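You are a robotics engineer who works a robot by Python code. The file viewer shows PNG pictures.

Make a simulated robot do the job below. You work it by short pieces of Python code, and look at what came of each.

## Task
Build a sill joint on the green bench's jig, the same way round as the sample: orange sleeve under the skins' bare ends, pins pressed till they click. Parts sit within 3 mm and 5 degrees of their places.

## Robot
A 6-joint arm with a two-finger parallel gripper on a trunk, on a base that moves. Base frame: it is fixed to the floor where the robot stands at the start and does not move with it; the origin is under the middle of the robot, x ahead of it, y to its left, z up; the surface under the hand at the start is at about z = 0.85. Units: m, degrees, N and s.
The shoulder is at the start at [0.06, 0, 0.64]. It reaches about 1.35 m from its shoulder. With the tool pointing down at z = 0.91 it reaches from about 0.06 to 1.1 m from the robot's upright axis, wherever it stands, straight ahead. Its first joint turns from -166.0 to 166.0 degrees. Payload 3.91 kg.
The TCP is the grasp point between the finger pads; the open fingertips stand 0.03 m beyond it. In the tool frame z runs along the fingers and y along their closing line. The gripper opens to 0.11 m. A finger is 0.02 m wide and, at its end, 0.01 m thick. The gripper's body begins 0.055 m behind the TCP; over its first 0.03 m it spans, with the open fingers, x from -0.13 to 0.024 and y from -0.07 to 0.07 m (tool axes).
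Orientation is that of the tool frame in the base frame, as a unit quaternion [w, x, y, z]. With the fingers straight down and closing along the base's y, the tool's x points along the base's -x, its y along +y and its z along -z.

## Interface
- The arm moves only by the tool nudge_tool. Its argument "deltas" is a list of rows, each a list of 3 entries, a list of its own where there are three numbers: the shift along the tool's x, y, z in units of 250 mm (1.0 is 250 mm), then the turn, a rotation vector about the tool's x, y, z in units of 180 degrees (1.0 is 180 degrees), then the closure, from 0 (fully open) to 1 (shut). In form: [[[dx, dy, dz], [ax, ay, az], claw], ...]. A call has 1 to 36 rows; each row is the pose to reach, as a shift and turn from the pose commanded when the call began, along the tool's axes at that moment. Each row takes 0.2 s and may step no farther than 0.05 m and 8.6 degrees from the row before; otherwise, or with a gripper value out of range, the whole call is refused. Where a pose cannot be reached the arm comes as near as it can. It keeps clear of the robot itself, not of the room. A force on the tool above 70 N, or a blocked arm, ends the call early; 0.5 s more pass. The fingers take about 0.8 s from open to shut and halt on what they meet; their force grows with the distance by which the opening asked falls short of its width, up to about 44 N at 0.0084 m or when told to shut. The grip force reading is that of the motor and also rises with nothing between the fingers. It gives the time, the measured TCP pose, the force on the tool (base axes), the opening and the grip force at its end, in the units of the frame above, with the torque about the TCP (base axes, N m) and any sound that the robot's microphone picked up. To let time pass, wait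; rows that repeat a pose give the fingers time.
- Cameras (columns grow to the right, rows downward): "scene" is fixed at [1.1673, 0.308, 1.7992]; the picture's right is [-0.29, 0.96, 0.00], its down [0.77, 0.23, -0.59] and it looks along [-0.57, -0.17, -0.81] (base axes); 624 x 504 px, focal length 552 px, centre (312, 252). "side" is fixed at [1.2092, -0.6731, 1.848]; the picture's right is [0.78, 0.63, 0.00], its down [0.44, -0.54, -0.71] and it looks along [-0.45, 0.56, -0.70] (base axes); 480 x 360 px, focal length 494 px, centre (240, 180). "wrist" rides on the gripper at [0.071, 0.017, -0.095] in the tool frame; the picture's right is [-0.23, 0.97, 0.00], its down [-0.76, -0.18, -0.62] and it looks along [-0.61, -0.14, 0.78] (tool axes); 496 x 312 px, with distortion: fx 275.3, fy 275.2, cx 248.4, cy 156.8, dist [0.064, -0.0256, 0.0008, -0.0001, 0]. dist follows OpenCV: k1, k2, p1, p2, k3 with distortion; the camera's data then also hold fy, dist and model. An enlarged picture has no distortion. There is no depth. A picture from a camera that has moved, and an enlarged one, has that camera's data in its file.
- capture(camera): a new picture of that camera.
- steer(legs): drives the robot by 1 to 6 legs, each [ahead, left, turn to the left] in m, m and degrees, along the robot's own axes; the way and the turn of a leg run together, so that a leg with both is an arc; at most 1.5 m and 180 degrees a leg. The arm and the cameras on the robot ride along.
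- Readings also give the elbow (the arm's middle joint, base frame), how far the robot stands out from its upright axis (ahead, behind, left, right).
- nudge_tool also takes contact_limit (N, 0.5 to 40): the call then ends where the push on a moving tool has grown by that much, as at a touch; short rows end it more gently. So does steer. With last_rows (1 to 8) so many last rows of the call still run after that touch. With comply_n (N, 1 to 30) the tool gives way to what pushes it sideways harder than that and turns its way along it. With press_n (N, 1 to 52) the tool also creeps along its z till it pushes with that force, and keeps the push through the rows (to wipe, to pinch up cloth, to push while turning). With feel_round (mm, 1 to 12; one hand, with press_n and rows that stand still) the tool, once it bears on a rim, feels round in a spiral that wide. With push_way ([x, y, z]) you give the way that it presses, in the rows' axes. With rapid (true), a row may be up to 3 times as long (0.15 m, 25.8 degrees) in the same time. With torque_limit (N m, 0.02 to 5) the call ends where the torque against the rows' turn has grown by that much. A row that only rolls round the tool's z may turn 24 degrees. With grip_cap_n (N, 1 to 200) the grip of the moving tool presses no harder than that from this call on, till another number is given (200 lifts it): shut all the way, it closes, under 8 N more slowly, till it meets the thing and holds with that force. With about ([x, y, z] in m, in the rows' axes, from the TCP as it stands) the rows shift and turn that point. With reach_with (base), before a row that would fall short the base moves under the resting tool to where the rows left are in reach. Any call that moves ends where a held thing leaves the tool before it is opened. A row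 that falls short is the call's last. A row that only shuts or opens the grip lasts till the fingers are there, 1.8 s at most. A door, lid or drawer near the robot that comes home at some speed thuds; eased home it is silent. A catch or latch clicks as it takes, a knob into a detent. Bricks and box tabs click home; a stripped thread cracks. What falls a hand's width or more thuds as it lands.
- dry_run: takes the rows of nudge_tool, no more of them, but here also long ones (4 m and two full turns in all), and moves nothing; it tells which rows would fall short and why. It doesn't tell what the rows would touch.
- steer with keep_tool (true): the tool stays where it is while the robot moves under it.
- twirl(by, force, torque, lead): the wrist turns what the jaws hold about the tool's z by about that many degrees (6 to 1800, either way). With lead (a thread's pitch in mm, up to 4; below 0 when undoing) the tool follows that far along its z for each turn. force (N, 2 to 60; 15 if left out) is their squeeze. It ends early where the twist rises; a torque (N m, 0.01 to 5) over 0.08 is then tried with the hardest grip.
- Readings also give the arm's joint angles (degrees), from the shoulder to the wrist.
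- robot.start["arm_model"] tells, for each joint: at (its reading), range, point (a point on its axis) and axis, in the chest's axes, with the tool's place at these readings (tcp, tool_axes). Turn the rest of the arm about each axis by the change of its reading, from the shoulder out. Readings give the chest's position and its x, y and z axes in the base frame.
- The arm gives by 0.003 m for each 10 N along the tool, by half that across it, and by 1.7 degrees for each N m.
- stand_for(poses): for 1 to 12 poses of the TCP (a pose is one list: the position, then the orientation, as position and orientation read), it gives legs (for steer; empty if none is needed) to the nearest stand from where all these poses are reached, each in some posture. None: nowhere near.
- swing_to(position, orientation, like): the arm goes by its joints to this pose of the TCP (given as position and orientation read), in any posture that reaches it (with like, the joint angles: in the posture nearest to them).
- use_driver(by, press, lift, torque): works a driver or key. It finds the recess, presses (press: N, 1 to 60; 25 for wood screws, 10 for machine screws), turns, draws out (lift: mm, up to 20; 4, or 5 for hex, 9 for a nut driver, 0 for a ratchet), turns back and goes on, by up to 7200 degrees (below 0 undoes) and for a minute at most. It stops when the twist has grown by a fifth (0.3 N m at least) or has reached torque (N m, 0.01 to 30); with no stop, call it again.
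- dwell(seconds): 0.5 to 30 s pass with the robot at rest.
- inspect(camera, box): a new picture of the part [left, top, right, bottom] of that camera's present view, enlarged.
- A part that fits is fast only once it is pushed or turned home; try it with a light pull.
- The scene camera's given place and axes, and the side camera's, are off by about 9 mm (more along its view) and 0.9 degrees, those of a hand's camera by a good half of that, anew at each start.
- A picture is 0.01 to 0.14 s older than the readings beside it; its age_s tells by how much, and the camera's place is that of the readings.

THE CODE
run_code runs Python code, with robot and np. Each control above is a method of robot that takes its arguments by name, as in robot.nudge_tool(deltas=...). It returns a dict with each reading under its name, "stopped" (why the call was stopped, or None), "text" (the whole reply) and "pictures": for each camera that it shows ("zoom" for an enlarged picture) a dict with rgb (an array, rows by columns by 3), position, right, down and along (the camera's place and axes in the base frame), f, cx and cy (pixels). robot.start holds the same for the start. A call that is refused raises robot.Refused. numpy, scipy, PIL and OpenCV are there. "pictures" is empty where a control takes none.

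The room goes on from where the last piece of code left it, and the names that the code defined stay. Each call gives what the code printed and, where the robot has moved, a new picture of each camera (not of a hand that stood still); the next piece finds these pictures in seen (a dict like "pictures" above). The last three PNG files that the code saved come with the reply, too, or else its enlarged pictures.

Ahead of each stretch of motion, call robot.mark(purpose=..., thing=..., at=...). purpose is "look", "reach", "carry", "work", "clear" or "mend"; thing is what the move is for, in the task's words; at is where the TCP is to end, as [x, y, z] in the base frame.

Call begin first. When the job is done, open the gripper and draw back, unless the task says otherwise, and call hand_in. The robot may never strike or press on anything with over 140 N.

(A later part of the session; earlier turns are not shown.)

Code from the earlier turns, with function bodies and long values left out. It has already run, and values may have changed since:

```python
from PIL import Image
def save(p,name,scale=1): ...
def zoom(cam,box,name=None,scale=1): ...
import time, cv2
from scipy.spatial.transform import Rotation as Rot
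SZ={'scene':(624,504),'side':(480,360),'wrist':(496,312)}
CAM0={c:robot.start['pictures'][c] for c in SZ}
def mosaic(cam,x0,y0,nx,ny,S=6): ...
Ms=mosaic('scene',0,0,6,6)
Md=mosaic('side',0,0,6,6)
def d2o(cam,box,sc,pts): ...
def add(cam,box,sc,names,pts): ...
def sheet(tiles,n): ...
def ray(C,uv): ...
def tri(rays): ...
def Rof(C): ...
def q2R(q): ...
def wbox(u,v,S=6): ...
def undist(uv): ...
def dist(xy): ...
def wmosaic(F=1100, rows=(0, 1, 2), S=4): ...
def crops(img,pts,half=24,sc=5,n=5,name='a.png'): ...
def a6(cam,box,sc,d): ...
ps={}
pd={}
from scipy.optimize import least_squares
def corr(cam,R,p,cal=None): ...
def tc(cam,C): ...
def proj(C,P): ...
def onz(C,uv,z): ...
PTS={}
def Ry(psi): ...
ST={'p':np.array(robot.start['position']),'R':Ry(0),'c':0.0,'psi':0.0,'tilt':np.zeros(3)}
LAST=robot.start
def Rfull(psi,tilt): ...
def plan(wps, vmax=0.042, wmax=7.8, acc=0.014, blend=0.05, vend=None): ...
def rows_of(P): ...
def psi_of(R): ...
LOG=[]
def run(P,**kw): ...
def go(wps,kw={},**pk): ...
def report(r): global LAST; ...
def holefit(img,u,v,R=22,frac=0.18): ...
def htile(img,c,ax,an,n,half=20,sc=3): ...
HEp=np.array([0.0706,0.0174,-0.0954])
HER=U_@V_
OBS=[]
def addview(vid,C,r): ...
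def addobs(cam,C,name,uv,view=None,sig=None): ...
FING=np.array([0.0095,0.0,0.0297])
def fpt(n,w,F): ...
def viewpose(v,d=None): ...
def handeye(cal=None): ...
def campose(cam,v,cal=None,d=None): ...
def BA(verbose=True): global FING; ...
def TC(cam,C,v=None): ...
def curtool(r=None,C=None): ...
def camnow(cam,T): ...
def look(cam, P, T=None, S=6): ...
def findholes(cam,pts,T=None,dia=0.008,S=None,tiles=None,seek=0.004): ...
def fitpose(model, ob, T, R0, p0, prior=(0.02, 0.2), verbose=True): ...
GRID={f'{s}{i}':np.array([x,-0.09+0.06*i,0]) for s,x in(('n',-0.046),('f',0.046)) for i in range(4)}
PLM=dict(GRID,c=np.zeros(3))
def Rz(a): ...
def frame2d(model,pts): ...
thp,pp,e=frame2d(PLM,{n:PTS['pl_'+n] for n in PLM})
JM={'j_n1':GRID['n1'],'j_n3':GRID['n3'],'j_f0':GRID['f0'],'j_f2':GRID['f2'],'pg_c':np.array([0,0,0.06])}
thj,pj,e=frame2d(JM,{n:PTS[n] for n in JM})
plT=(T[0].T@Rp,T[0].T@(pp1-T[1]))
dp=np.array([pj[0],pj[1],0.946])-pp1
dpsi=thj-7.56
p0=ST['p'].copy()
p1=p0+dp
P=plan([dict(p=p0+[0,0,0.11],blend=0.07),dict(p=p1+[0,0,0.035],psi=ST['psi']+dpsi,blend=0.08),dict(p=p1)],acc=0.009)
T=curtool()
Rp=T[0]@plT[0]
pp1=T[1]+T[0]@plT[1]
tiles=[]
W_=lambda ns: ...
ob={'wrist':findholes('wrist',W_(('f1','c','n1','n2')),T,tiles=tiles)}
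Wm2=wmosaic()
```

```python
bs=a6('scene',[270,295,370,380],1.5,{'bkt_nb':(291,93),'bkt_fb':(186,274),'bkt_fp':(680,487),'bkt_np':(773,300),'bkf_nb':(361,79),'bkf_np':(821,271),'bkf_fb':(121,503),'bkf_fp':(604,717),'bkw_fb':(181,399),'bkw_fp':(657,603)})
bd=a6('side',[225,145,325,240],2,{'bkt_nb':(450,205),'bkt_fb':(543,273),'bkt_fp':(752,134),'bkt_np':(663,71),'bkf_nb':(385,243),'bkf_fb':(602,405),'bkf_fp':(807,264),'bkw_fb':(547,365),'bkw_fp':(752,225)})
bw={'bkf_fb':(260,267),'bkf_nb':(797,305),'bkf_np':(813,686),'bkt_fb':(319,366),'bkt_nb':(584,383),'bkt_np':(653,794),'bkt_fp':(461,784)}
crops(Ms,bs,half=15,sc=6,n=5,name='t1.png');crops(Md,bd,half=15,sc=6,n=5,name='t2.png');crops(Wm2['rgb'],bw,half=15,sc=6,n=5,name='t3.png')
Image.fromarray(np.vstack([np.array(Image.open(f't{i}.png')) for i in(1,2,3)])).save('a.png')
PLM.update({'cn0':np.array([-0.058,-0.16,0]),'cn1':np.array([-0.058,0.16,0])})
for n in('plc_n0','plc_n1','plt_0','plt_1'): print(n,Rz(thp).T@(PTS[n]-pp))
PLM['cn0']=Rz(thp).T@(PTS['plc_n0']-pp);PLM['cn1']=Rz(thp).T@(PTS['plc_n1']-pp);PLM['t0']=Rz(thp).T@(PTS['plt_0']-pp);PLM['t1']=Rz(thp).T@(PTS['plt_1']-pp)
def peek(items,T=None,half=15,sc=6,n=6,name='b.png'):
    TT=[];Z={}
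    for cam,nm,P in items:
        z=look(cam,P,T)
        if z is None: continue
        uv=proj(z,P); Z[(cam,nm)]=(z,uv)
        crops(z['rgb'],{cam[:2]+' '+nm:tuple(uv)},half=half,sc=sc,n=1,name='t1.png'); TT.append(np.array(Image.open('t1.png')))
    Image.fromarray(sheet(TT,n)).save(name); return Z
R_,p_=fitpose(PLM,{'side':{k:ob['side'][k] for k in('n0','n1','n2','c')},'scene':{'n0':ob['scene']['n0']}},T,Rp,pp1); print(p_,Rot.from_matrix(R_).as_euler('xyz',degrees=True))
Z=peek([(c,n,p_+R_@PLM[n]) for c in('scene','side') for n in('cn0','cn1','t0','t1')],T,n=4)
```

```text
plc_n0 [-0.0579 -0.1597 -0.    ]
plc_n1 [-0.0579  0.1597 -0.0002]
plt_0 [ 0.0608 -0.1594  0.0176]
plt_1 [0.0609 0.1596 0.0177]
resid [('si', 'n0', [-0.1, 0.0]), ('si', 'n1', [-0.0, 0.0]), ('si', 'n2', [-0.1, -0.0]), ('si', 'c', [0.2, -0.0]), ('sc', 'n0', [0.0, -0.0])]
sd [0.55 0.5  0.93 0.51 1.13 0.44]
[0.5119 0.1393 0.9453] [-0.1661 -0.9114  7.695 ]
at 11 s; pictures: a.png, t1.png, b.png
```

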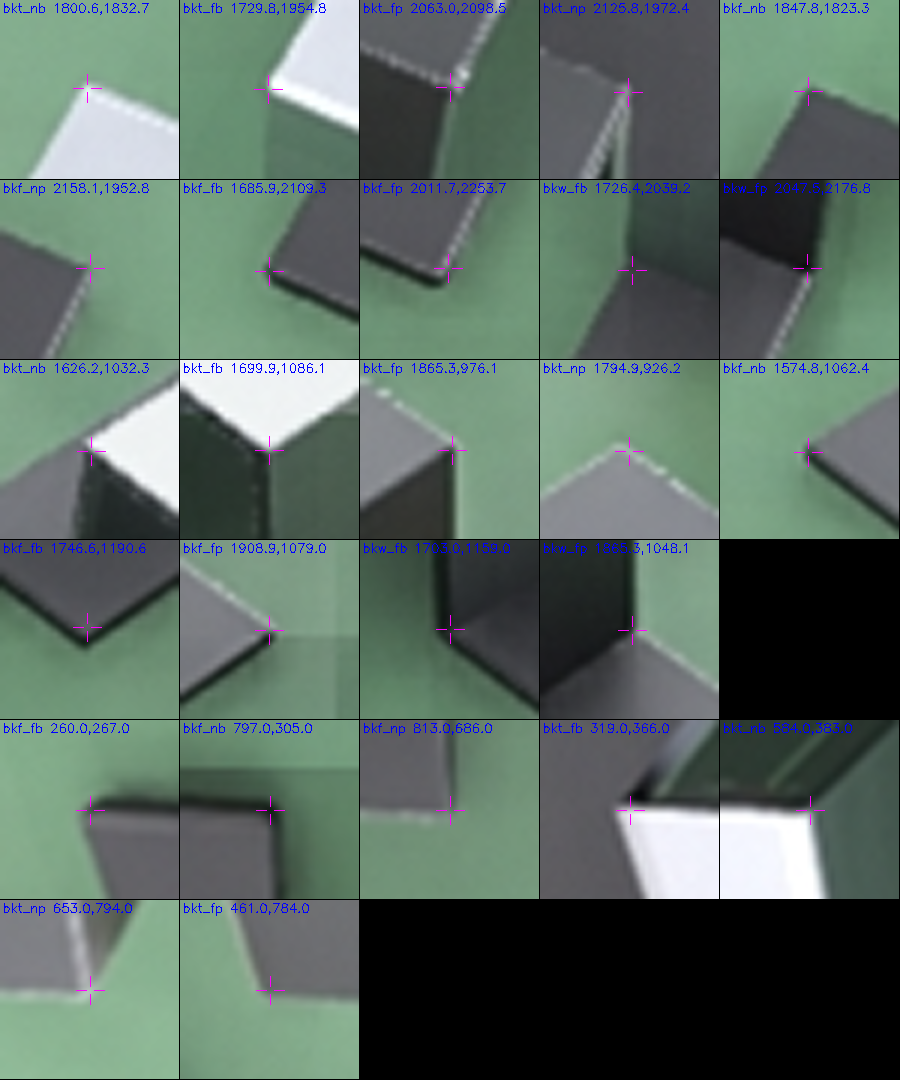

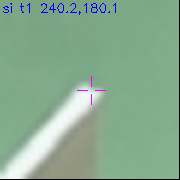

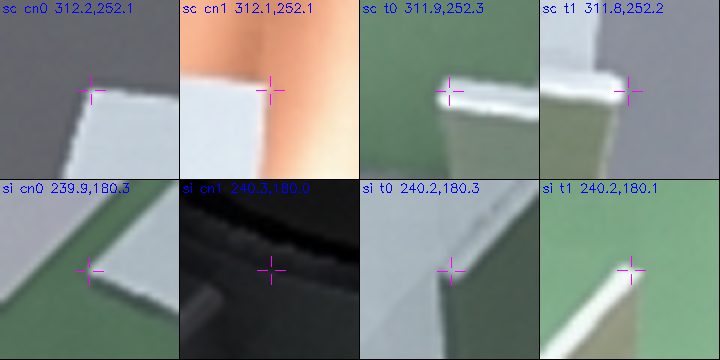

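```python
bw.update({'bkf_fb':(258.3,267.2),'bkf_np':(812.7,688),'bkt_fb':(316,365.2),'bkt_nb':(584.2,383.5),'bkt_np':(652.5,795.8),'bkt_fp':(460,785.2)})
bs.update({'bkt_nb':(1800.0,1831.8),'bkt_fb':(1729.0,1954.8),'bkt_fp':(2063.8,2099),'bkt_np':(2126.2,1971.8),'bkf_nb':(1847.8,1822.6),'bkf_np':(2158.4,1952.6),'bkf_fb':(1685.2,2109.0),'bkf_fp':(2011.2,2254.8)})
bd.update({'bkt_nb':(1624.8,1030.6),'bkt_fb':(1699.9,1086.3),'bkt_fp':(1866.2,975.8),'bkt_np':(1794.0,924.6),'bkf_nb':(1574.5,1061.6),'bkf_fb':(1746.2,1191.6),'bkf_fp':(1909.8,1079.3)})
addview(2,Wm2,LAST)
for n in bs: addobs('scene',CAM0['scene'],n,np.array(bs[n])/6)
for n in bd: addobs('side',CAM0['side'],n,np.array(bd[n])/6)
for n in bw: addobs('wrist',Wm2,n,bw[n],2)
for c,ns in(('wrist',('c','n1','n2')),('side',('c','n1','n2'))):
    for n in ns: OBS.append((c,2 if c=='wrist' else None,'h2_'+n,ob[c][n],0.0007 if c=='wrist' else 0.00025))
sd=BA()
thj,pj,e=frame2d(JM,{n:PTS[n] for n in JM}); print('jig',thj,pj,e,PTS['pg_c'])
T=viewpose(2)
for k,dd in {('scene','cn0'):(-0.4,-0.5),('scene','cn1'):(-0.6,-0.9),('scene','t0'):(-1.3,0),('scene','t1'):(-1.0,-0.3),('side','cn0'):(-0.3,0),('side','t1'):(0,0)}.items():
    z,uv=Z[k]; ob[k[0]][k[1]]=(uv+dd-[z['cx'],z['cy']])/z['f']
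o2={'wrist':ob['wrist'],'side':{k:ob['side'][k] for k in('n0','n1','n2','c','cn0','t1')},'scene':{k:ob['scene'][k] for k in('n0','cn0','cn1','t0','t1')}}
Rp,pp1=fitpose(PLM,o2,T,Rp,pp1); print(pp1,Rot.from_matrix(Rp).as_euler('xyz',degrees=True))
plT=(T[0].T@Rp,T[0].T@(pp1-T[1]))
def correction(T,Rnow,pnow,Rgoal,pgoal):
    # waypoint that takes the held part from (Rnow,pnow) to (Rgoal,pgoal)
    dR=Rgoal@Rnow.T; ptool=pgoal+dR@(T[1]-pnow); Rc=dR@ST['R']
    psi=ST['psi']+((psi_of(Rc)-ST['psi']+180)%360-180)
    tilt=np.degrees(Rot.from_matrix(Rc@Ry(psi).T).as_rotvec())
    return dict(p=ST['p']+ptool-T[1],psi=psi,tilt=tilt)
w1=correction(T,Rp,pp1,Rz(thj),np.array([pj[0],pj[1],0.939])); w2=correction(T,Rp,pp1,Rz(thj),np.array([pj[0],pj[1],0.895]))
print(w1,w2,ST['p'])
```

```text
scene [10.6 -2.1  3.3] [0.02 0.55 0.23] rms 0.25 sd [2.3 2.5 2. ]
side [ 4.7  0.1 -4.8] [-0.4  -0.34  0.17] rms 0.33 sd [2.3 2.  2.3]
wrist [ -2.6   2.7 -15. ] [0.16 0.23 0.02] rms 0.29 sd [0.3 0.5 0.8]
FING [0.0096 0.0008 0.0298]
view 0 [-0.1  0.   0.1] [ 0.04  0.01 -0.02] reading-fit [-0.1 -0.6 -0.2]
view 1 [-0.2 -0.  -0.2] [-0.01 -0.    0.02] reading-fit [ 0.1 -0.2 -0.1]
view 2 [ 0.3 -0.2 -0. ] [-0.    0.   -0.01] reading-fit [-0.3  0.6 -0.1]
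worst [('side', None, 'bkw_fb', array([1.5, 1.4])), ('scene', None, 'bkw_fb', array([ 0.3, -1.5])), ('side', None, 'bkt_fp', array([ 0.3, -1.1])), ('wrist', 0, 'slt_c', array([ 0., -1.])), ('side', None, 'slt_a', array([-0.9, -0.5]))]
jig 7.762702360435705 [0.51   0.1372 0.868 ] 0.0001378929081153335 [0.51   0.1372 0.9279]
resid [('wr', 'f1', [-0.2, 0.1]), ('wr', 'c', [0.0, 0.1]), ('wr', 'n1', [0.3, 0.2]), ('wr', 'n2', [0.1, -0.1]), ('si', 'n0', [-0.1, 0.1]), ('si', 'n1', [-0.0, 0.1]), ('si', 'n2', [-0.0, -0.0]), ('si', 'c', [0.1, 0.1]), ('si', 'cn0', [0.2, 0.2]), ('si', 't1', [-0.0, 0.1]), ('sc', 'n0', [-0.3, 0.0]), ('sc', 'cn0', [0.3, 0.5]), ('sc', 'cn1', [-0.4, 0.4]), ('sc', 't0', [0.5, 0.0]), ('sc', 't1', [-0.8, -0.0])]
sd [0.09 0.08 0.19 0.11 0.16 0.07]
[0.5114 0.1394 0.9452] [-0.0262 -0.8493  7.624 ]
{'p': array([0.5708, 0.1423, 0.9697]), 'psi': np.float64(97.83483105361061), 'tilt': array([-0.0887,  0.845 , -0.0002])} {'p': array([0.5708, 0.1423, 0.9257]), 'psi': np.float64(97.83483105361061), 'tilt': array([-0.0887,  0.845 , -0.0002])} [0.5717 0.1444 0.9768]
at 11 s; pictures: none, as the robot has not moved
```

```python
def resync(r):
    # after a stop: the commanded pose is where the hand stopped
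    off=np.array(LOG[-2][2]['position'])-LOG[-2][0]
    ST['p']=np.array(r['position'])-off
P=plan([dict(w1,blend=0.003),w2],vmax=0.01,acc=0.005); print(P[:,:3])
robot.mark(purpose='carry',thing='silver base plate',at=[0.570,0.145,0.903])
r=run(P,contact_limit=6)
if r['stopped']: resync(r)
T=curtool(); Rp=T[0]@plT[0]; pp1=T[1]+T[0]@plT[1]; tiles=[]
print(pp1,Rot.from_matrix(Rp).as_euler('xyz',degrees=True))
Z=peek([(c,n,pp1+Rp@PLM[n]) for c,ns in(('scene',('cn0','cn1','t0','t1')),('side',('cn0','t1','n0','c'))) for n in ns],T,n=4,half=20,sc=5)
z=look('wrist',pp1,T,S=3); save(z,'a.png',1.5)
```

```text
[[0.5714 0.1436 0.974 ]
 [0.5708 0.1423 0.9662]
 [0.5708 0.1423 0.9563]
 [0.5708 0.1423 0.9465]
 [0.5708 0.1423 0.9366]
 [0.5708 0.1423 0.9287]
 [0.5708 0.1423 0.9257]]
t 14.5 pos [0.5704, 0.1441, 0.9283] meas-cmd mm [-0.4  1.8  2.6] rot err [ 0.01  0.29 -0.38] F [1.1, 1.5, -6.3] M [0.1, -0.36, -0.11] w 0.0016 gf 43.9 stopped None
[0.5101 0.1372 0.8964] [-0.0109  0.4758  7.3214]
at 14 s; pictures: scene, wrist, side, t1.png, b.png, a.png
```

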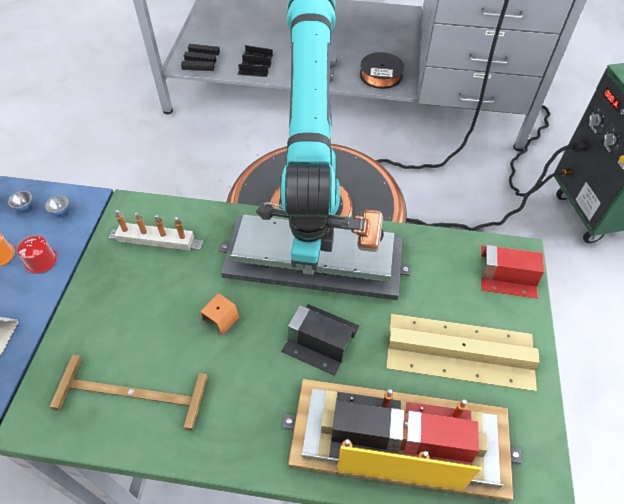

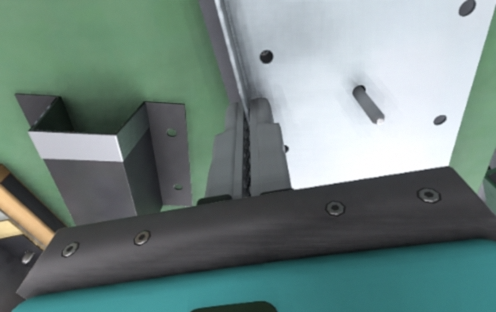

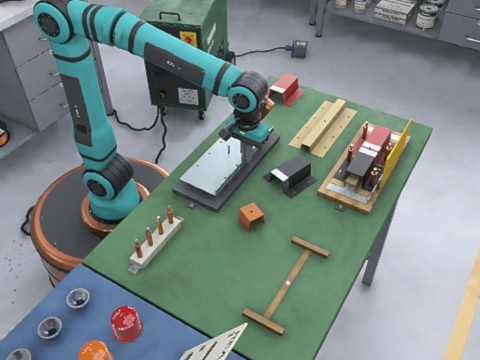

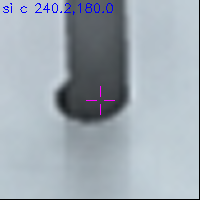

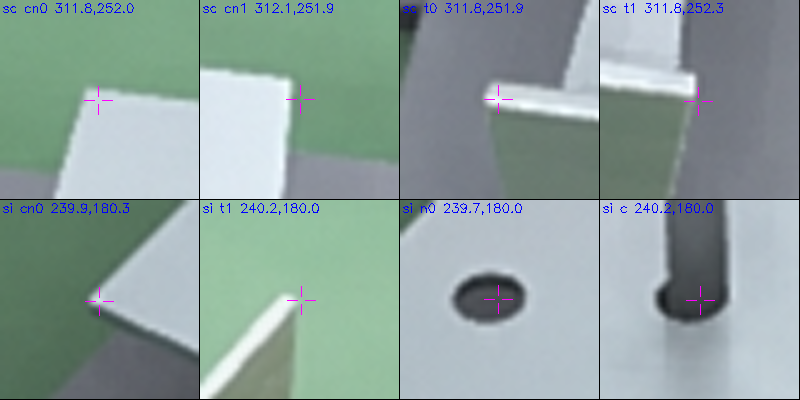

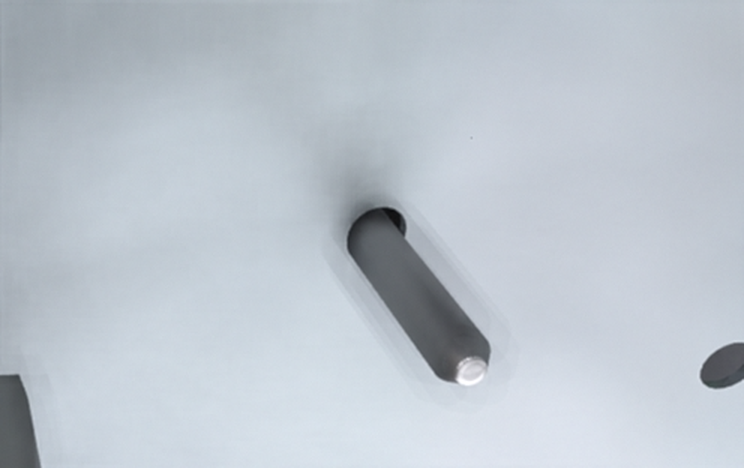

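```python
o2={'scene':{},'side':{}}
for k,dd in {('scene','cn0'):(-2.8,-2.4),('scene','cn1'):(-1.4,-4.2),('scene','t0'):(-2.4,-1.2),('scene','t1'):(-0.6,-3.2),('side','cn0'):(-2.2,0),('side','t1'):(-2.0,-0.6),('side','n0'):(-1.9,-0.3)}.items():
    z,uv=Z[k]; o2[k[0]][k[1]]=(uv+dd-[z['cx'],z['cy']])/z['f']
Rp,pp1=fitpose(PLM,o2,T,Rp,pp1); print(pp1,Rot.from_matrix(Rp).as_euler('xyz',degrees=True))
w1=correction(T,Rp,pp1,Rz(thj),np.array([pj[0],pj[1],0.890])); w2=correction(T,Rp,pp1,Rz(thj),np.array([pj[0],pj[1],0.8685]))
print(w1,w2,ST['p'])
P=plan([dict(w1,blend=0.002),w2],vmax=0.005,acc=0.003); print(P[:,:3])
robot.mark(purpose='carry',thing='silver base plate',at=[0.571,0.145,0.902])
r=run(P,contact_limit=8)
if r['stopped']: resync(r)
T=curtool(); Rp=T[0]@plT[0]; pp1=T[1]+T[0]@plT[1]; print(pp1,Rot.from_matrix(Rp).as_euler('xyz',degrees=True))
z=zoom('side',[170,110,290,220],'a.png',2); z=zoom('scene',[215,195,415,305],'b.png',1.5)
```

```text
resid [('sc', 'cn0', [0.3, 0.1]), ('sc', 'cn1', [-0.4, -0.0]), ('sc', 't0', [0.5, 0.0]), ('sc', 't1', [-0.7, -0.1]), ('si', 'cn0', [0.4, -0.2]), ('si', 't1', [-0.1, -0.1]), ('si', 'n0', [0.0, -0.1])]
sd [0.35 0.21 0.45 0.19 0.27 0.14]
[0.5096 0.1364 0.897 ] [0.0259 0.7137 7.4469]
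{'p': array([0.5708, 0.1435, 0.9195]), 'psi': np.float64(98.15055721339972), 'tilt': array([-0.0227,  0.1339,  0.    ])} {'p': array([0.5708, 0.1435, 0.898 ]), 'psi': np.float64(98.15055721339972), 'tilt': array([-0.0227,  0.1339,  0.    ])} [0.5708 0.1423 0.9257]
[[0.5708 0.1427 0.924 ]
 [0.5708 0.1434 0.9193]
 [0.5708 0.1435 0.9144]
 [0.5708 0.1435 0.9094]
 [0.5708 0.1435 0.9045]
 [0.5708 0.1435 0.8998]
 [0.5708 0.1435 0.898 ]]
t 16.2 pos [0.57, 0.1434, 0.9027] meas-cmd mm [-0.8 -0.1  4.7] rot err [0.16 0.2  0.04] F [-0.2, -1.3, -0.1] M [0.47, -0.15, -0.08] w 0.0016 gf 44.0 stopped None
[0.5106 0.1363 0.8702] [ 0.003  -0.2354  8.0556]
at 16 s; pictures: scene, wrist, side, a.png, b.png
```

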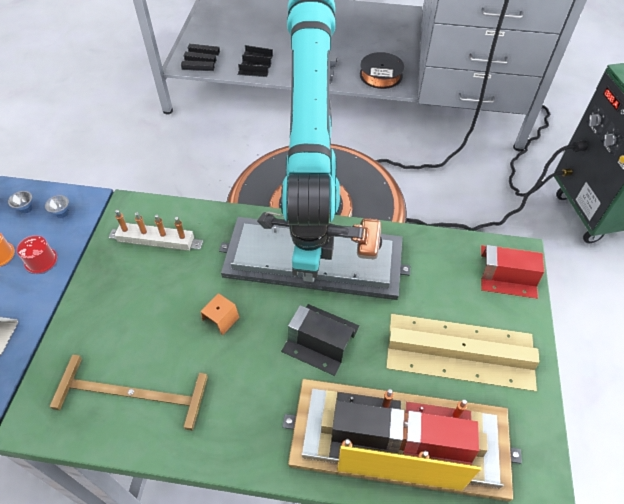

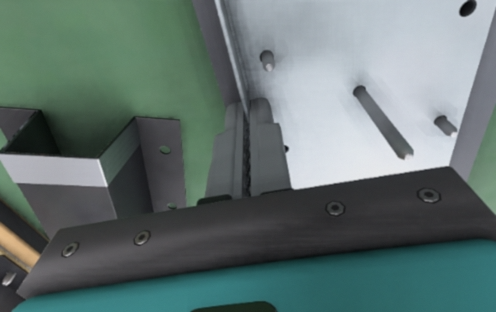

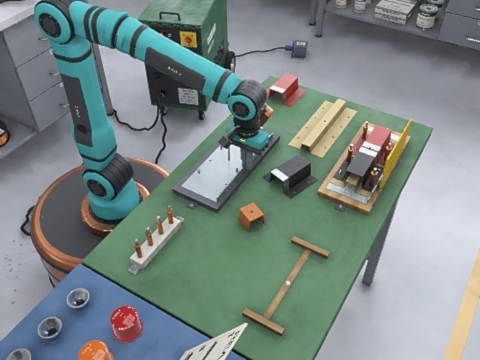

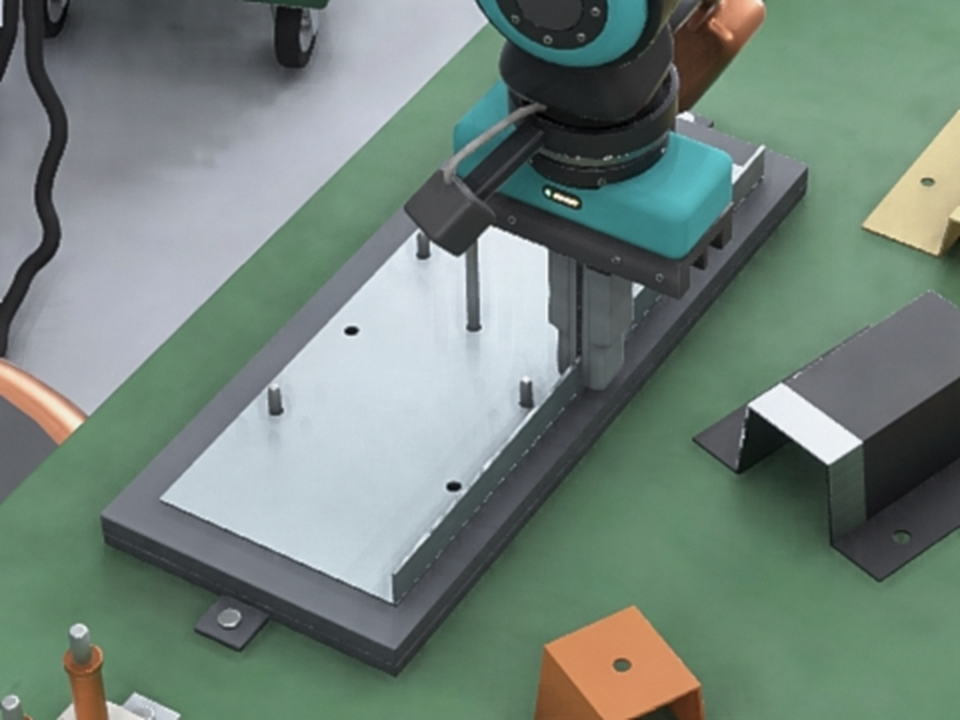

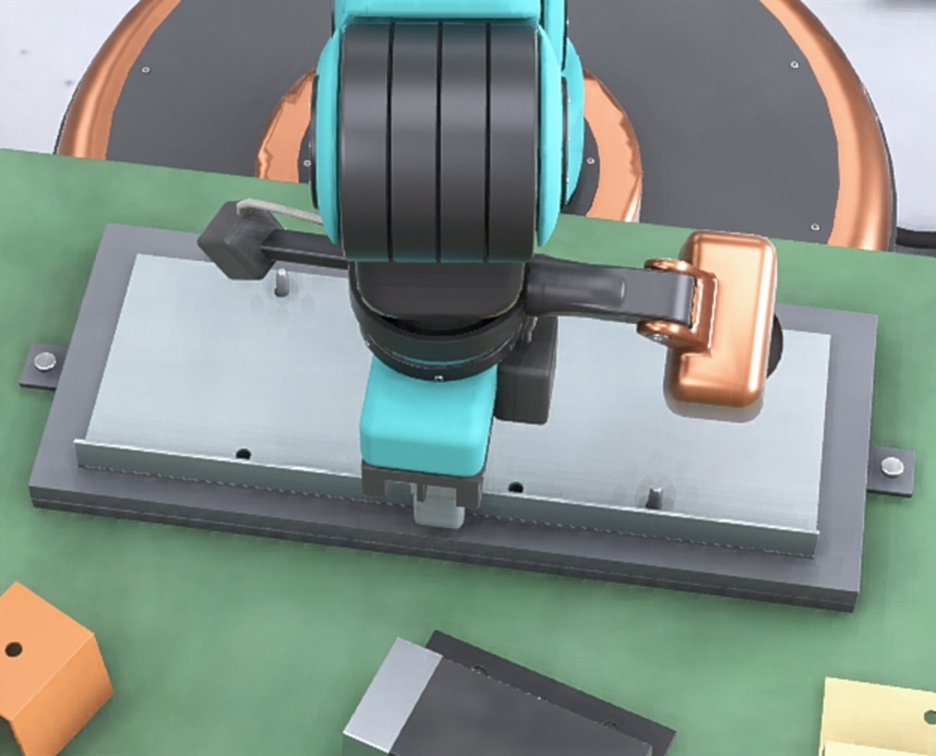

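```python
CS=TC('scene',CAM0['scene']); CD=TC('side',CAM0['side'])
HM=dict(GRID); zt=PTS['ht_c'][2]-PTS['ht_n0'][2]; HM['c']=np.array([0,0,zt])
thh,ph_,e=frame2d(HM,{n:PTS['ht_'+n] for n in HM}); print('hat',thh,ph_,e,zt)
hd=a6('side',[250,60,370,165],2,{'t_n0':(424,573),'t_f0':(477,592),'t_f1':(727,283),'t_n1':(673,266),'w_n0':(412,610),'w_f0':(482,636),'f_n0':(331,579),'f_f0':(566,668),'f_f1':(803,353),'f_n1':(586,279)})
for n,uv in hd.items(): print(n,Rz(thh).T@(onz(CD,np.array(uv)/6,ph_[2]+(zt if n[0]=='t' else 0))-ph_))
print('black')
bk=np.mean([PTS[n] for n in('bkf_nb','bkf_np','bkf_fb','bkf_fp')],0); d=PTS['bkf_np']+PTS['bkf_fp']+PTS['bkt_np']+PTS['bkt_fp']-PTS['bkf_nb']-PTS['bkf_fb']-PTS['bkt_nb']-PTS['bkt_fb']; thb=np.degrees(np.arctan2(d[1],d[0]))-90; print(bk,thb)
for n in PTS:
    if n.startswith('bk'): print(n,Rz(thb).T@(PTS[n]-bk))
print('sleeve')
sl=PTS['sl_c']; d=PTS['slt_b']+PTS['slt_c']-PTS['slt_a']-PTS['slt_d']; d2=PTS['slt_c']+PTS['slt_d']-PTS['slt_a']-PTS['slt_b']; ths=(np.degrees(np.arctan2(d[1],d[0]))+np.degrees(np.arctan2(d2[1],d2[0]))+90)/2; print(sl,ths)
for n in('slt_a','slt_b','slt_c','slt_d'): print(n,Rz(ths).T@(PTS[n]-sl))
for n in('slf_c','slf_d'):
    p,e=tri([ray(CS,np.array(ps[n])/6),ray(CD,np.array(pd[n])/6)]); print(n,Rz(ths).T@(p-sl),p,e)
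```

```text
hat 6.9908071541241945 [0.636  0.4609 0.8522] 0.0001341809889254808 0.02490716859839137
t_n0 [-0.0127 -0.1361  0.0249]
t_f0 [ 0.0128 -0.1354  0.0249]
t_f1 [0.0142 0.1336 0.0249]
t_n1 [-0.0138  0.1329  0.0249]
w_n0 [-0.0173 -0.1344 -0.    ]
w_f0 [ 0.017  -0.1338  0.    ]
f_n0 [-0.058  -0.1346 -0.    ]
f_f0 [ 0.0577 -0.1335  0.    ]
f_f1 [0.0578 0.1336 0.    ]
f_n1 [-0.0577  0.1341  0.    ]
black
[0.6849 0.2016 0.852 ] -9.559872004651794
bk_f0 [ 0.046  -0.0303  0.0003]
bk_f1 [0.0459 0.0297 0.0002]
bkf_fb [ 0.0577 -0.0557  0.0001]
bkf_fp [ 0.0575  0.0558 -0.0004]
bkf_nb [-0.0576 -0.0558 -0.0001]
bkf_np [-0.0576  0.0558  0.0004]
bkt_fb [ 0.0245 -0.056   0.0445]
bkt_fp [0.0239 0.0558 0.044 ]
bkt_nb [-0.0244 -0.056   0.0444]
bkt_np [-0.0235  0.0559  0.0443]
bkw_fb [ 0.0302 -0.0555 -0.0001]
bkw_fp [0.0293 0.0553 0.    ]
sleeve
[0.6992 0.0028 0.8929] 69.9559786231421
slt_a [-0.0209  0.0249 -0.0002]
slt_b [0.0209 0.0247 0.0001]
slt_c [ 0.021  -0.0248  0.0003]
slt_d [-0.0209 -0.0249  0.0002]
slf_c [ 0.026  -0.0242 -0.0428] [0.7309 0.019  0.8501] [np.float64(0.0002800905978738016), np.float64(0.0002800905978736243)]
slf_d [-0.0252 -0.0245 -0.0422] [ 0.7136 -0.0293  0.8507] [np.float64(0.00026460655363530917), np.float64(0.00026460655363527523)]
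at 16 s; pictures: none, as the robot has not moved
```

```python
OFF=np.array([-0.0002,0.001,0.002])
def cl(w): return 1-w/0.1103
tg=np.array([ph_[0],ph_[1],ph_[2]+0.008+FING[2]]); p0=ST['p'].copy()
robot.mark(purpose='clear',thing='silver base plate',at=[0.571,0.144,0.96])
k=np.r_[ST['p'],ST['psi'],cl(0.02),ST['tilt']]
P=plan([dict(p=p0+[0,0,0.002],c=cl(0.022),blend=0.002),dict(p=p0+[0,0,0.085],c=cl(0.03),blend=0.05),dict(p=tg-OFF+[0,0,0.085],psi=thh+90,c=cl(0.055),tilt=[0,0,0],blend=0.055),dict(p=tg-OFF)],acc=0.011)
P=np.vstack([k,k,P]); P[2:,4]=np.minimum(P[2:,4],k[4])
print(len(P));print(P[:,:5])
print(robot.dry_run(deltas=rows_of(P))['text'])
```

```text
18
[[ 0.5708  0.1435  0.898  98.1506  0.8187]
 [ 0.5708  0.1435  0.898  98.1506  0.8187]
 [ 0.5708  0.1435  0.8983 98.1506  0.8187]
 [ 0.5708  0.1435  0.8992 98.1506  0.8187]
 [ 0.5708  0.1435  0.9125 98.1506  0.7896]
 [ 0.5709  0.144   0.9498 98.1485  0.7566]
 [ 0.5758  0.1674  0.9785 98.0627  0.7141]
 [ 0.5837  0.2059  0.981  97.9218  0.6833]
 [ 0.5917  0.2446  0.9798 97.7798  0.6556]
 [ 0.5997  0.2834  0.9786 97.6379  0.6278]
 [ 0.6077  0.3221  0.9774 97.4959  0.6001]
 [ 0.6157  0.3608  0.9762 97.354   0.5723]
 [ 0.6237  0.3996  0.975  97.212   0.5446]
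 [ 0.6314  0.4371  0.967  97.0745  0.5177]
 [ 0.6357  0.4578  0.9377 96.9986  0.5029]
 [ 0.6362  0.4599  0.9109 96.9908  0.5014]
 [ 0.6362  0.4599  0.8943 96.9908  0.5014]
 [ 0.6362  0.4599  0.8881 96.9908  0.5014]]
every row is in reach
at 16 s; pictures: scene, wrist, side
```

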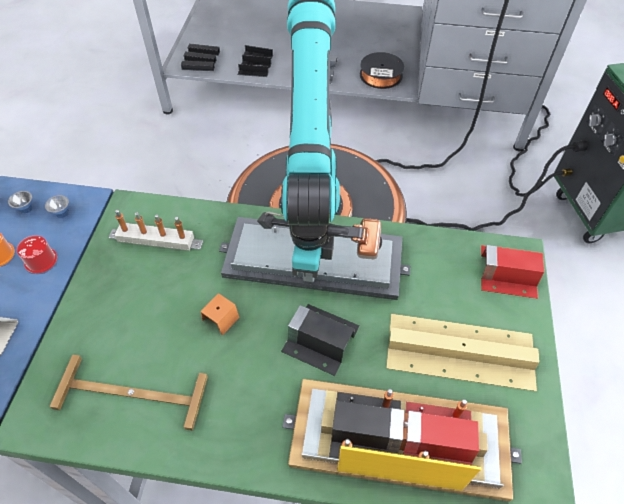

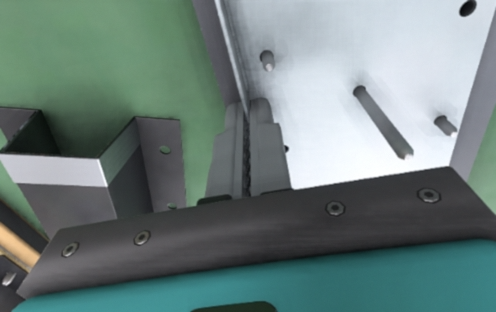

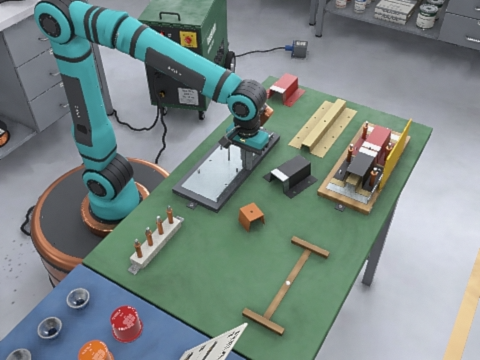

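```python
def release(thing,w,up,hold=2,w2=None):
    p0=ST['p'].copy(); k=np.r_[ST['p'],ST['psi'],cl(w),ST['tilt']]
    robot.mark(purpose='clear',thing=thing,at=[float(x) for x in p0+OFF+[0,0,up]])
    c0=ST['c']; ST['c']=cl(w)
    P=plan([dict(p=p0+[0,0,up],c=cl(w2 or w))],acc=0.012); ST['c']=c0
    return run(np.vstack([k]*hold+[P]))
r=release('silver base plate',0.02,0.045,w2=0.026)
p0=ST['p'].copy()
P=plan([dict(p=p0+[0.005,0.03,0.04],c=cl(0.03),blend=0.04),dict(p=tg-OFF+[0,0,0.085],psi=thh+90,c=cl(0.055),tilt=[0,0,0],blend=0.055),dict(p=tg-OFF)],acc=0.011)
robot.mark(purpose='reach',thing='tan hat section',at=[float(x) for x in tg])
r=run(P)
T=curtool(); print(T[1]-tg,psi_of(T[0]))
Wm3=wmosaic(); im=Wm3['rgb'].copy()
R_,p_=camnow('wrist',T); C3=dict(Wm3,position=p_,right=R_[:,0],down=R_[:,1],along=R_[:,2])
def overlay(im,C,pts,name):
    im=im.copy()
    for n,p in pts.items():
        if (np.array(p)-C['position'])@C['along']<0.02: continue
        u=proj(C,p)
        if 0<u[0]<im.shape[1] and 0<u[1]<im.shape[0]: cv2.circle(im,(int(u[0]),int(u[1])),3,(255,0,255),-1); cv2.putText(im,n,(int(u[0])+20,int(u[1])),0,0.7,(255,0,255),2)
    Image.fromarray(im).save(name)
overlay(Wm3['rgb'][:950],C3,{n:p for n,p in PTS.items() if n[:2] in('ht','rd')},'a.png')
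```

```text
t 18.8 pos [0.5697, 0.1444, 0.9449] meas-cmd mm [-1.1  0.9  1.9] rot err [ 0.33  0.05 -0.04] F [-0.7, -0.1, -0.6] M [0.02, 0.0, 0.04] w 0.0259 gf 0.1 stopped None
t 22.3 pos [0.6351, 0.4601, 0.8913] meas-cmd mm [-1.1  0.2  3.2] rot err [-0.17  0.15 -0.02] F [0.6, 0.2, 0.3] M [0.02, 0.0, 0.0] w 0.0543 gf 0.1 stopped None
[-0.0009 -0.0001  0.001 ] 96.93293256420446
at 22 s; pictures: scene, wrist, side, a.png
```

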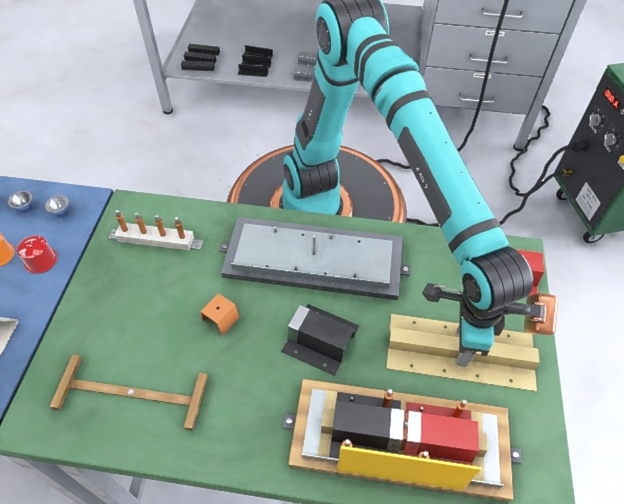

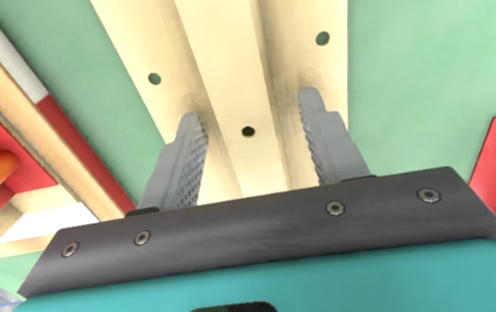

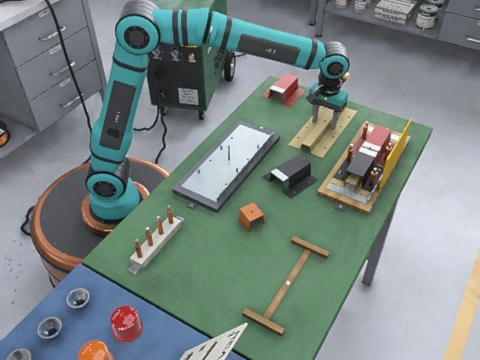

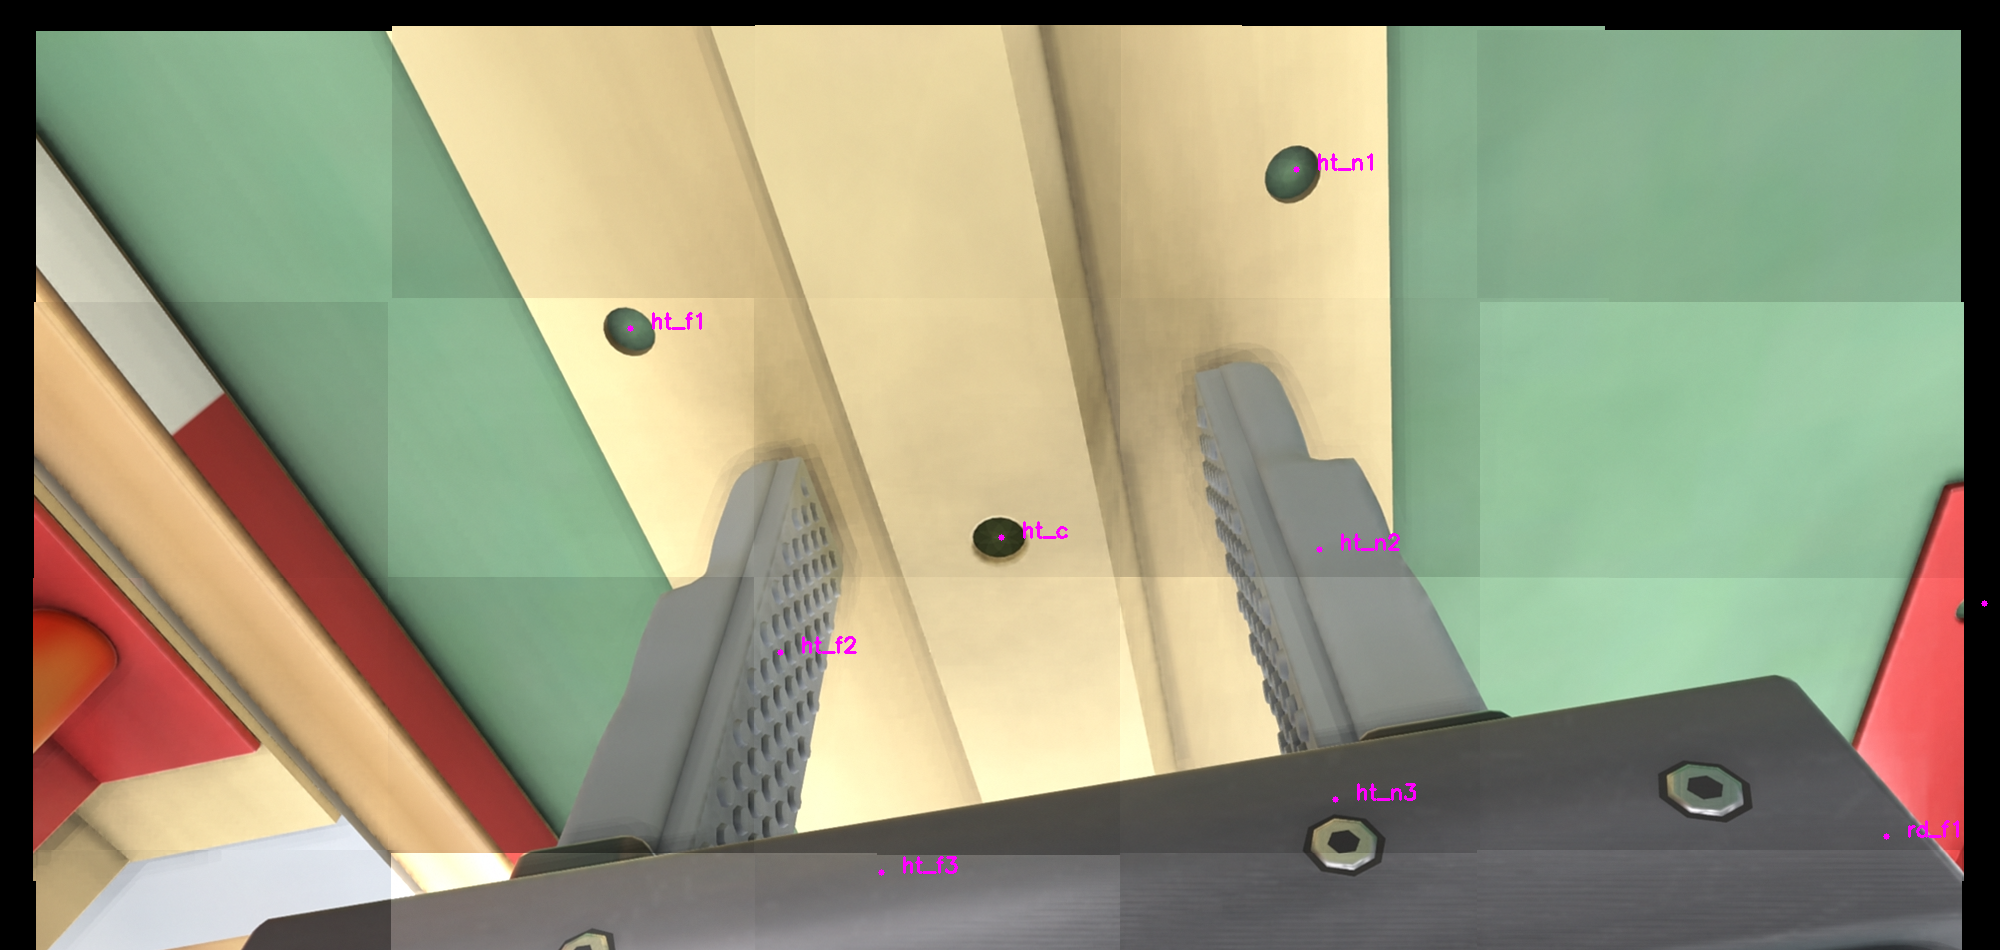

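```python
addview(3,Wm3,LAST)
for n,p in {'ht_n1':(1292,174),'ht_f1':(629,331),'ht_c':(999,538)}.items():
    c,ax,an=holefit(Wm3['rgb'],*p,R=42); addobs('wrist',Wm3,n,c,3); print(n,c,ax)
sd=BA()
thj,pj,e=frame2d(JM,{n:PTS[n] for n in JM}); print('jig',thj,pj,e)
thh,ph_,e=frame2d(HM,{n:PTS['ht_'+n] for n in HM}); print('hat',thh,ph_,e)
def shut(c=1.0,n=2,**kw):
    k=np.r_[ST['p'],ST['psi'],c,ST['tilt']]; return run(np.array([k]*n),**kw)
r=shut()
T=curtool(); tiles=[]
ob={'wrist':findholes('wrist',{n:ph_+Rz(thh)@HM[n] for n in('f1','c','n1')},T,tiles=tiles),'scene':findholes('scene',{n:ph_+Rz(thh)@HM[n] for n in('n0','f0','f1','f3')},T,tiles=tiles),'side':findholes('side',{n:ph_+Rz(thh)@HM[n] for n in('n0','f0','f1')},T,tiles=tiles)}
Image.fromarray(sheet(tiles,5)).save('a.png')
Rp,pp1=fitpose(HM,ob,T,Rz(thh),ph_); print(pp1,Rot.from_matrix(Rp).as_euler('xyz',degrees=True),T[0].T@(pp1-T[1]))
```

```text
ht_n1 [1292.8211  174.5453] (51.66170883178711, 61.20233154296875)
ht_f1 [631.4314 326.8655] (54.16866683959961, 58.50481414794922)
ht_c [999.4924 542.3552] (49.126121520996094, 56.43217849731445)
scene [10.5 -2.1  3. ] [0.01 0.56 0.25] rms 0.29 sd [2.3 2.4 1.5]
side [ 4.5  0.1 -5. ] [-0.4  -0.32  0.19] rms 0.36 sd [2.  1.9 2. ]
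wrist [ -2.5   2.7 -15. ] [0.16 0.22 0.01] rms 0.3 sd [0.3 0.5 0.8]
FING [0.0096 0.0008 0.0298]
view 0 [-0.2  0.   0.2] [ 0.05  0.01 -0.04] reading-fit [ 0.  -0.6 -0.2]
view 1 [-0.1 -0.1 -0.2] [-0.01 -0.01  0.01] reading-fit [ 0.1 -0.2 -0.1]
view 2 [ 0.4 -0.  -0.1] [-0.    0.01 -0.03] reading-fit [-0.4  0.4 -0. ]
view 3 [-0.1 -0.1  0.1] [ 0.   -0.02  0.04] reading-fit [ 0.1 -0.6  0.2]
worst [('side', None, 'bkw_fb', array([1.5, 1.4])), ('scene', None, 'bkw_fb', array([ 0.3, -1.5])), ('side', None, 'bkt_fp', array([ 0.3, -1.1])), ('side', None, 'ht_f1', array([-0.8,  0.8])), ('scene', None, 'ht_f1', array([-1. , -0.3]))]
jig 7.73534425700283 [0.51   0.1375 0.8678] 0.00010537523697116274
hat 6.952014305794103 [0.6362 0.4613 0.8521] 0.00033396722591971795
t 23.0 pos [0.635, 0.4605, 0.8918] meas-cmd mm [-1.2  0.6  3.7] rot err [-0.09  0.08 -0.02] F [-0.1, 2.5, 3.0] M [-0.14, 0.33, 0.01] w 0.032 gf 44.0 stopped None
{'mean force': [0.3, 0.3, 0.97]}
resid [('wr', 'f1', [-0.6, -0.2]), ('wr', 'c', [0.0, -0.7]), ('wr', 'n1', [0.8, -0.0]), ('sc', 'n0', [0.5, 0.2]), ('sc', 'f0', [0.4, 0.2]), ('sc', 'f1', [0.5, 0.3]), ('sc', 'f3', [1.0, 0.5]), ('si', 'n0', [0.3, -0.3]), ('si', 'f0', [0.4, -0.3]), ('si', 'f1', [0.5, -0.3])]
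sd [0.08 0.1  0.28 0.33 0.24 0.12]
[0.6347 0.4614 0.8522] [-0.0101 -0.0929  6.8917] [-0.0001  0.0001  0.0393]
at 23 s; pictures: scene, wrist, side, a.png
```

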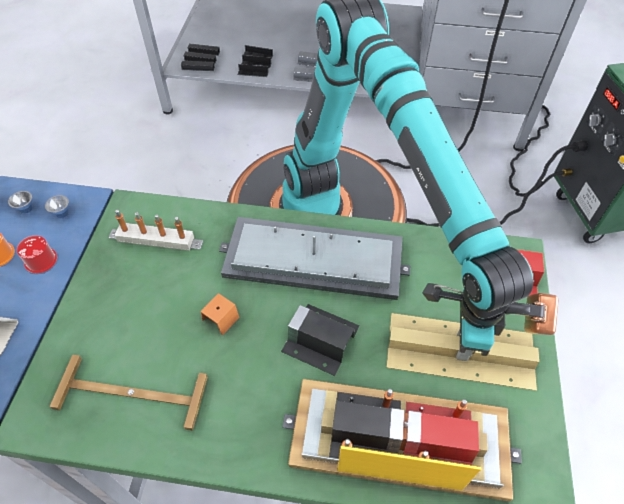

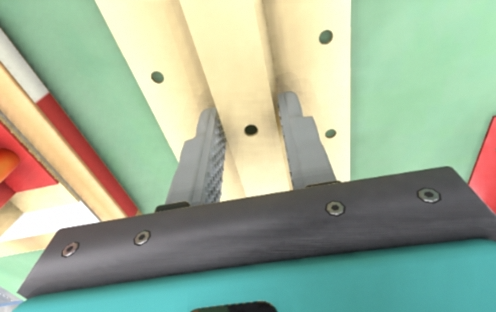

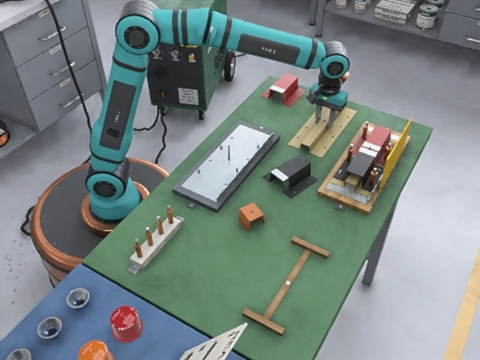

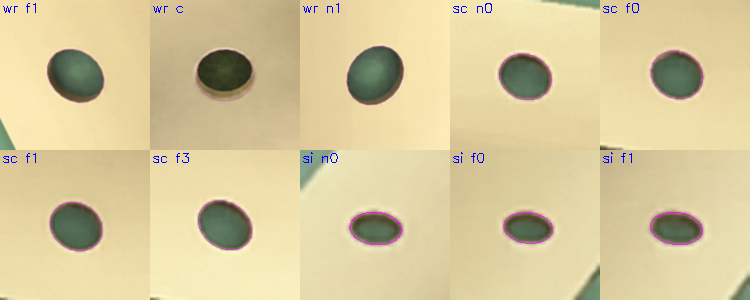

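```python
for i,o in enumerate(OBS):
    if o[1]==3 and o[2] in('ht_f1','ht_c'):
        uv={'ht_f1':(629.3,331.5),'ht_c':(999.3,540.0)}[o[2]]; OBS[i]=(o[0],o[1],o[2],np.array([(uv[0]-1000)/1100,(uv[1]-640)/1100]),o[4])
sd=BA(False); thj,pj,e=frame2d(JM,{n:PTS[n] for n in JM}); print('jig',thj,pj,e)
hT=(T[0].T@Rp,T[0].T@(pp1-T[1]))
w=correction(T,Rp,pp1,Rz(thj),np.array([pj[0],pj[1],0.913])); print(w)
p0=ST['p'].copy(); w['tilt']=np.zeros(3)
P=plan([dict(p=p0+[0,0,0.11],blend=0.06),dict(w,p=w['p']+[0,0,0.05],blend=0.04),w],acc=0.009); print(P[:,:4])
robot.mark(purpose='carry',thing='tan hat section',at=[float(pj[0]),float(pj[1]),0.911])
r=run(P)
def measure(model,inhand,sel,dia=0.008,name='a.png'):
    T=curtool(); R=T[0]@inhand[0]; p=T[1]+T[0]@inhand[1]; tiles=[]
    ob={c:findholes(c,{n:p+R@model[n] for n in ns},T,tiles=tiles,dia=dia) for c,ns in sel.items()}
    Image.fromarray(sheet(tiles,6)).save(name); return T,R,p,ob
T,Rp,pp1,ob=measure(HM,hT,{'wrist':('f1','c','n1','n2'),'scene':('f0','f1','f2','f3','n0'),'side':('n0','f0','f1','n1')})
print(pp1); Rp,pp1=fitpose(HM,ob,T,Rp,pp1); print(pp1,Rot.from_matrix(Rp).as_euler('xyz',degrees=True),T[0].T@(pp1-T[1]))
```

```text
jig 7.738185959951187 [0.5101 0.1375 0.8678] 9.239767400295168e-05
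{'p': array([0.5116, 0.136 , 0.9489]), 'psi': np.float64(97.83730645668054), 'tilt': array([-0.0025,  0.0935, -0.    ])}
[[ 0.6362  0.4599  0.8933 96.9908]
 [ 0.6362  0.4599  0.9072 96.9908]
 [ 0.6362  0.4599  0.9298 96.9908]
 [ 0.6352  0.4574  0.9609 96.9974]
 [ 0.6266  0.4351  0.9914 97.0556]
 [ 0.6124  0.3982  0.9982 97.1521]
 [ 0.5979  0.3604  0.9983 97.251 ]
 [ 0.5833  0.3225  0.9984 97.35  ]
 [ 0.5687  0.2846  0.9985 97.4489]
 [ 0.5542  0.2468  0.9986 97.5478]
 [ 0.5396  0.2089  0.9987 97.6468]
 [ 0.5253  0.1716  0.9987 97.7443]
 [ 0.515   0.1449  0.9883 97.8141]
 [ 0.5118  0.1366  0.968  97.8358]
 [ 0.5116  0.136   0.9541 97.8373]
 [ 0.5116  0.136   0.9489 97.8373]]
t 26.6 pos [0.509, 0.1359, 0.9486] meas-cmd mm [-2.6 -0.1 -0.3] rot err [-0.24 -0.1   0.19] F [0.2, -0.4, -6.7] M [-0.03, -0.02, 0.04] w 0.032 gf 44.0 stopped None
[0.5107 0.1364 0.9098]
resid [('wr', 'f1', [-0.7, 0.5]), ('wr', 'c', [0.1, 0.3]), ('wr', 'n1', [2.0, 0.8]), ('wr', 'n2', [0.1, -0.6]), ('sc', 'f0', [-0.6, 0.5]), ('sc', 'f1', [-0.5, 0.5]), ('sc', 'f2', [-0.4, 0.4]), ('sc', 'f3', [-0.3, 0.2]), ('sc', 'n0', [-0.8, 0.8]), ('si', 'n0', [-0.0, 1.0]), ('si', 'f0', [0.2, 0.6]), ('si', 'f1', [0.0, 0.6]), ('si', 'n1', [-0.1, 1.0])]
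sd [0.07 0.09 0.17 0.2  0.18 0.09]
[0.5107 0.1364 0.9097] [-0.2864 -0.2558  8.17  ] [-0.0002  0.      0.0395]
at 27 s; pictures: scene, wrist, side, a.png
```

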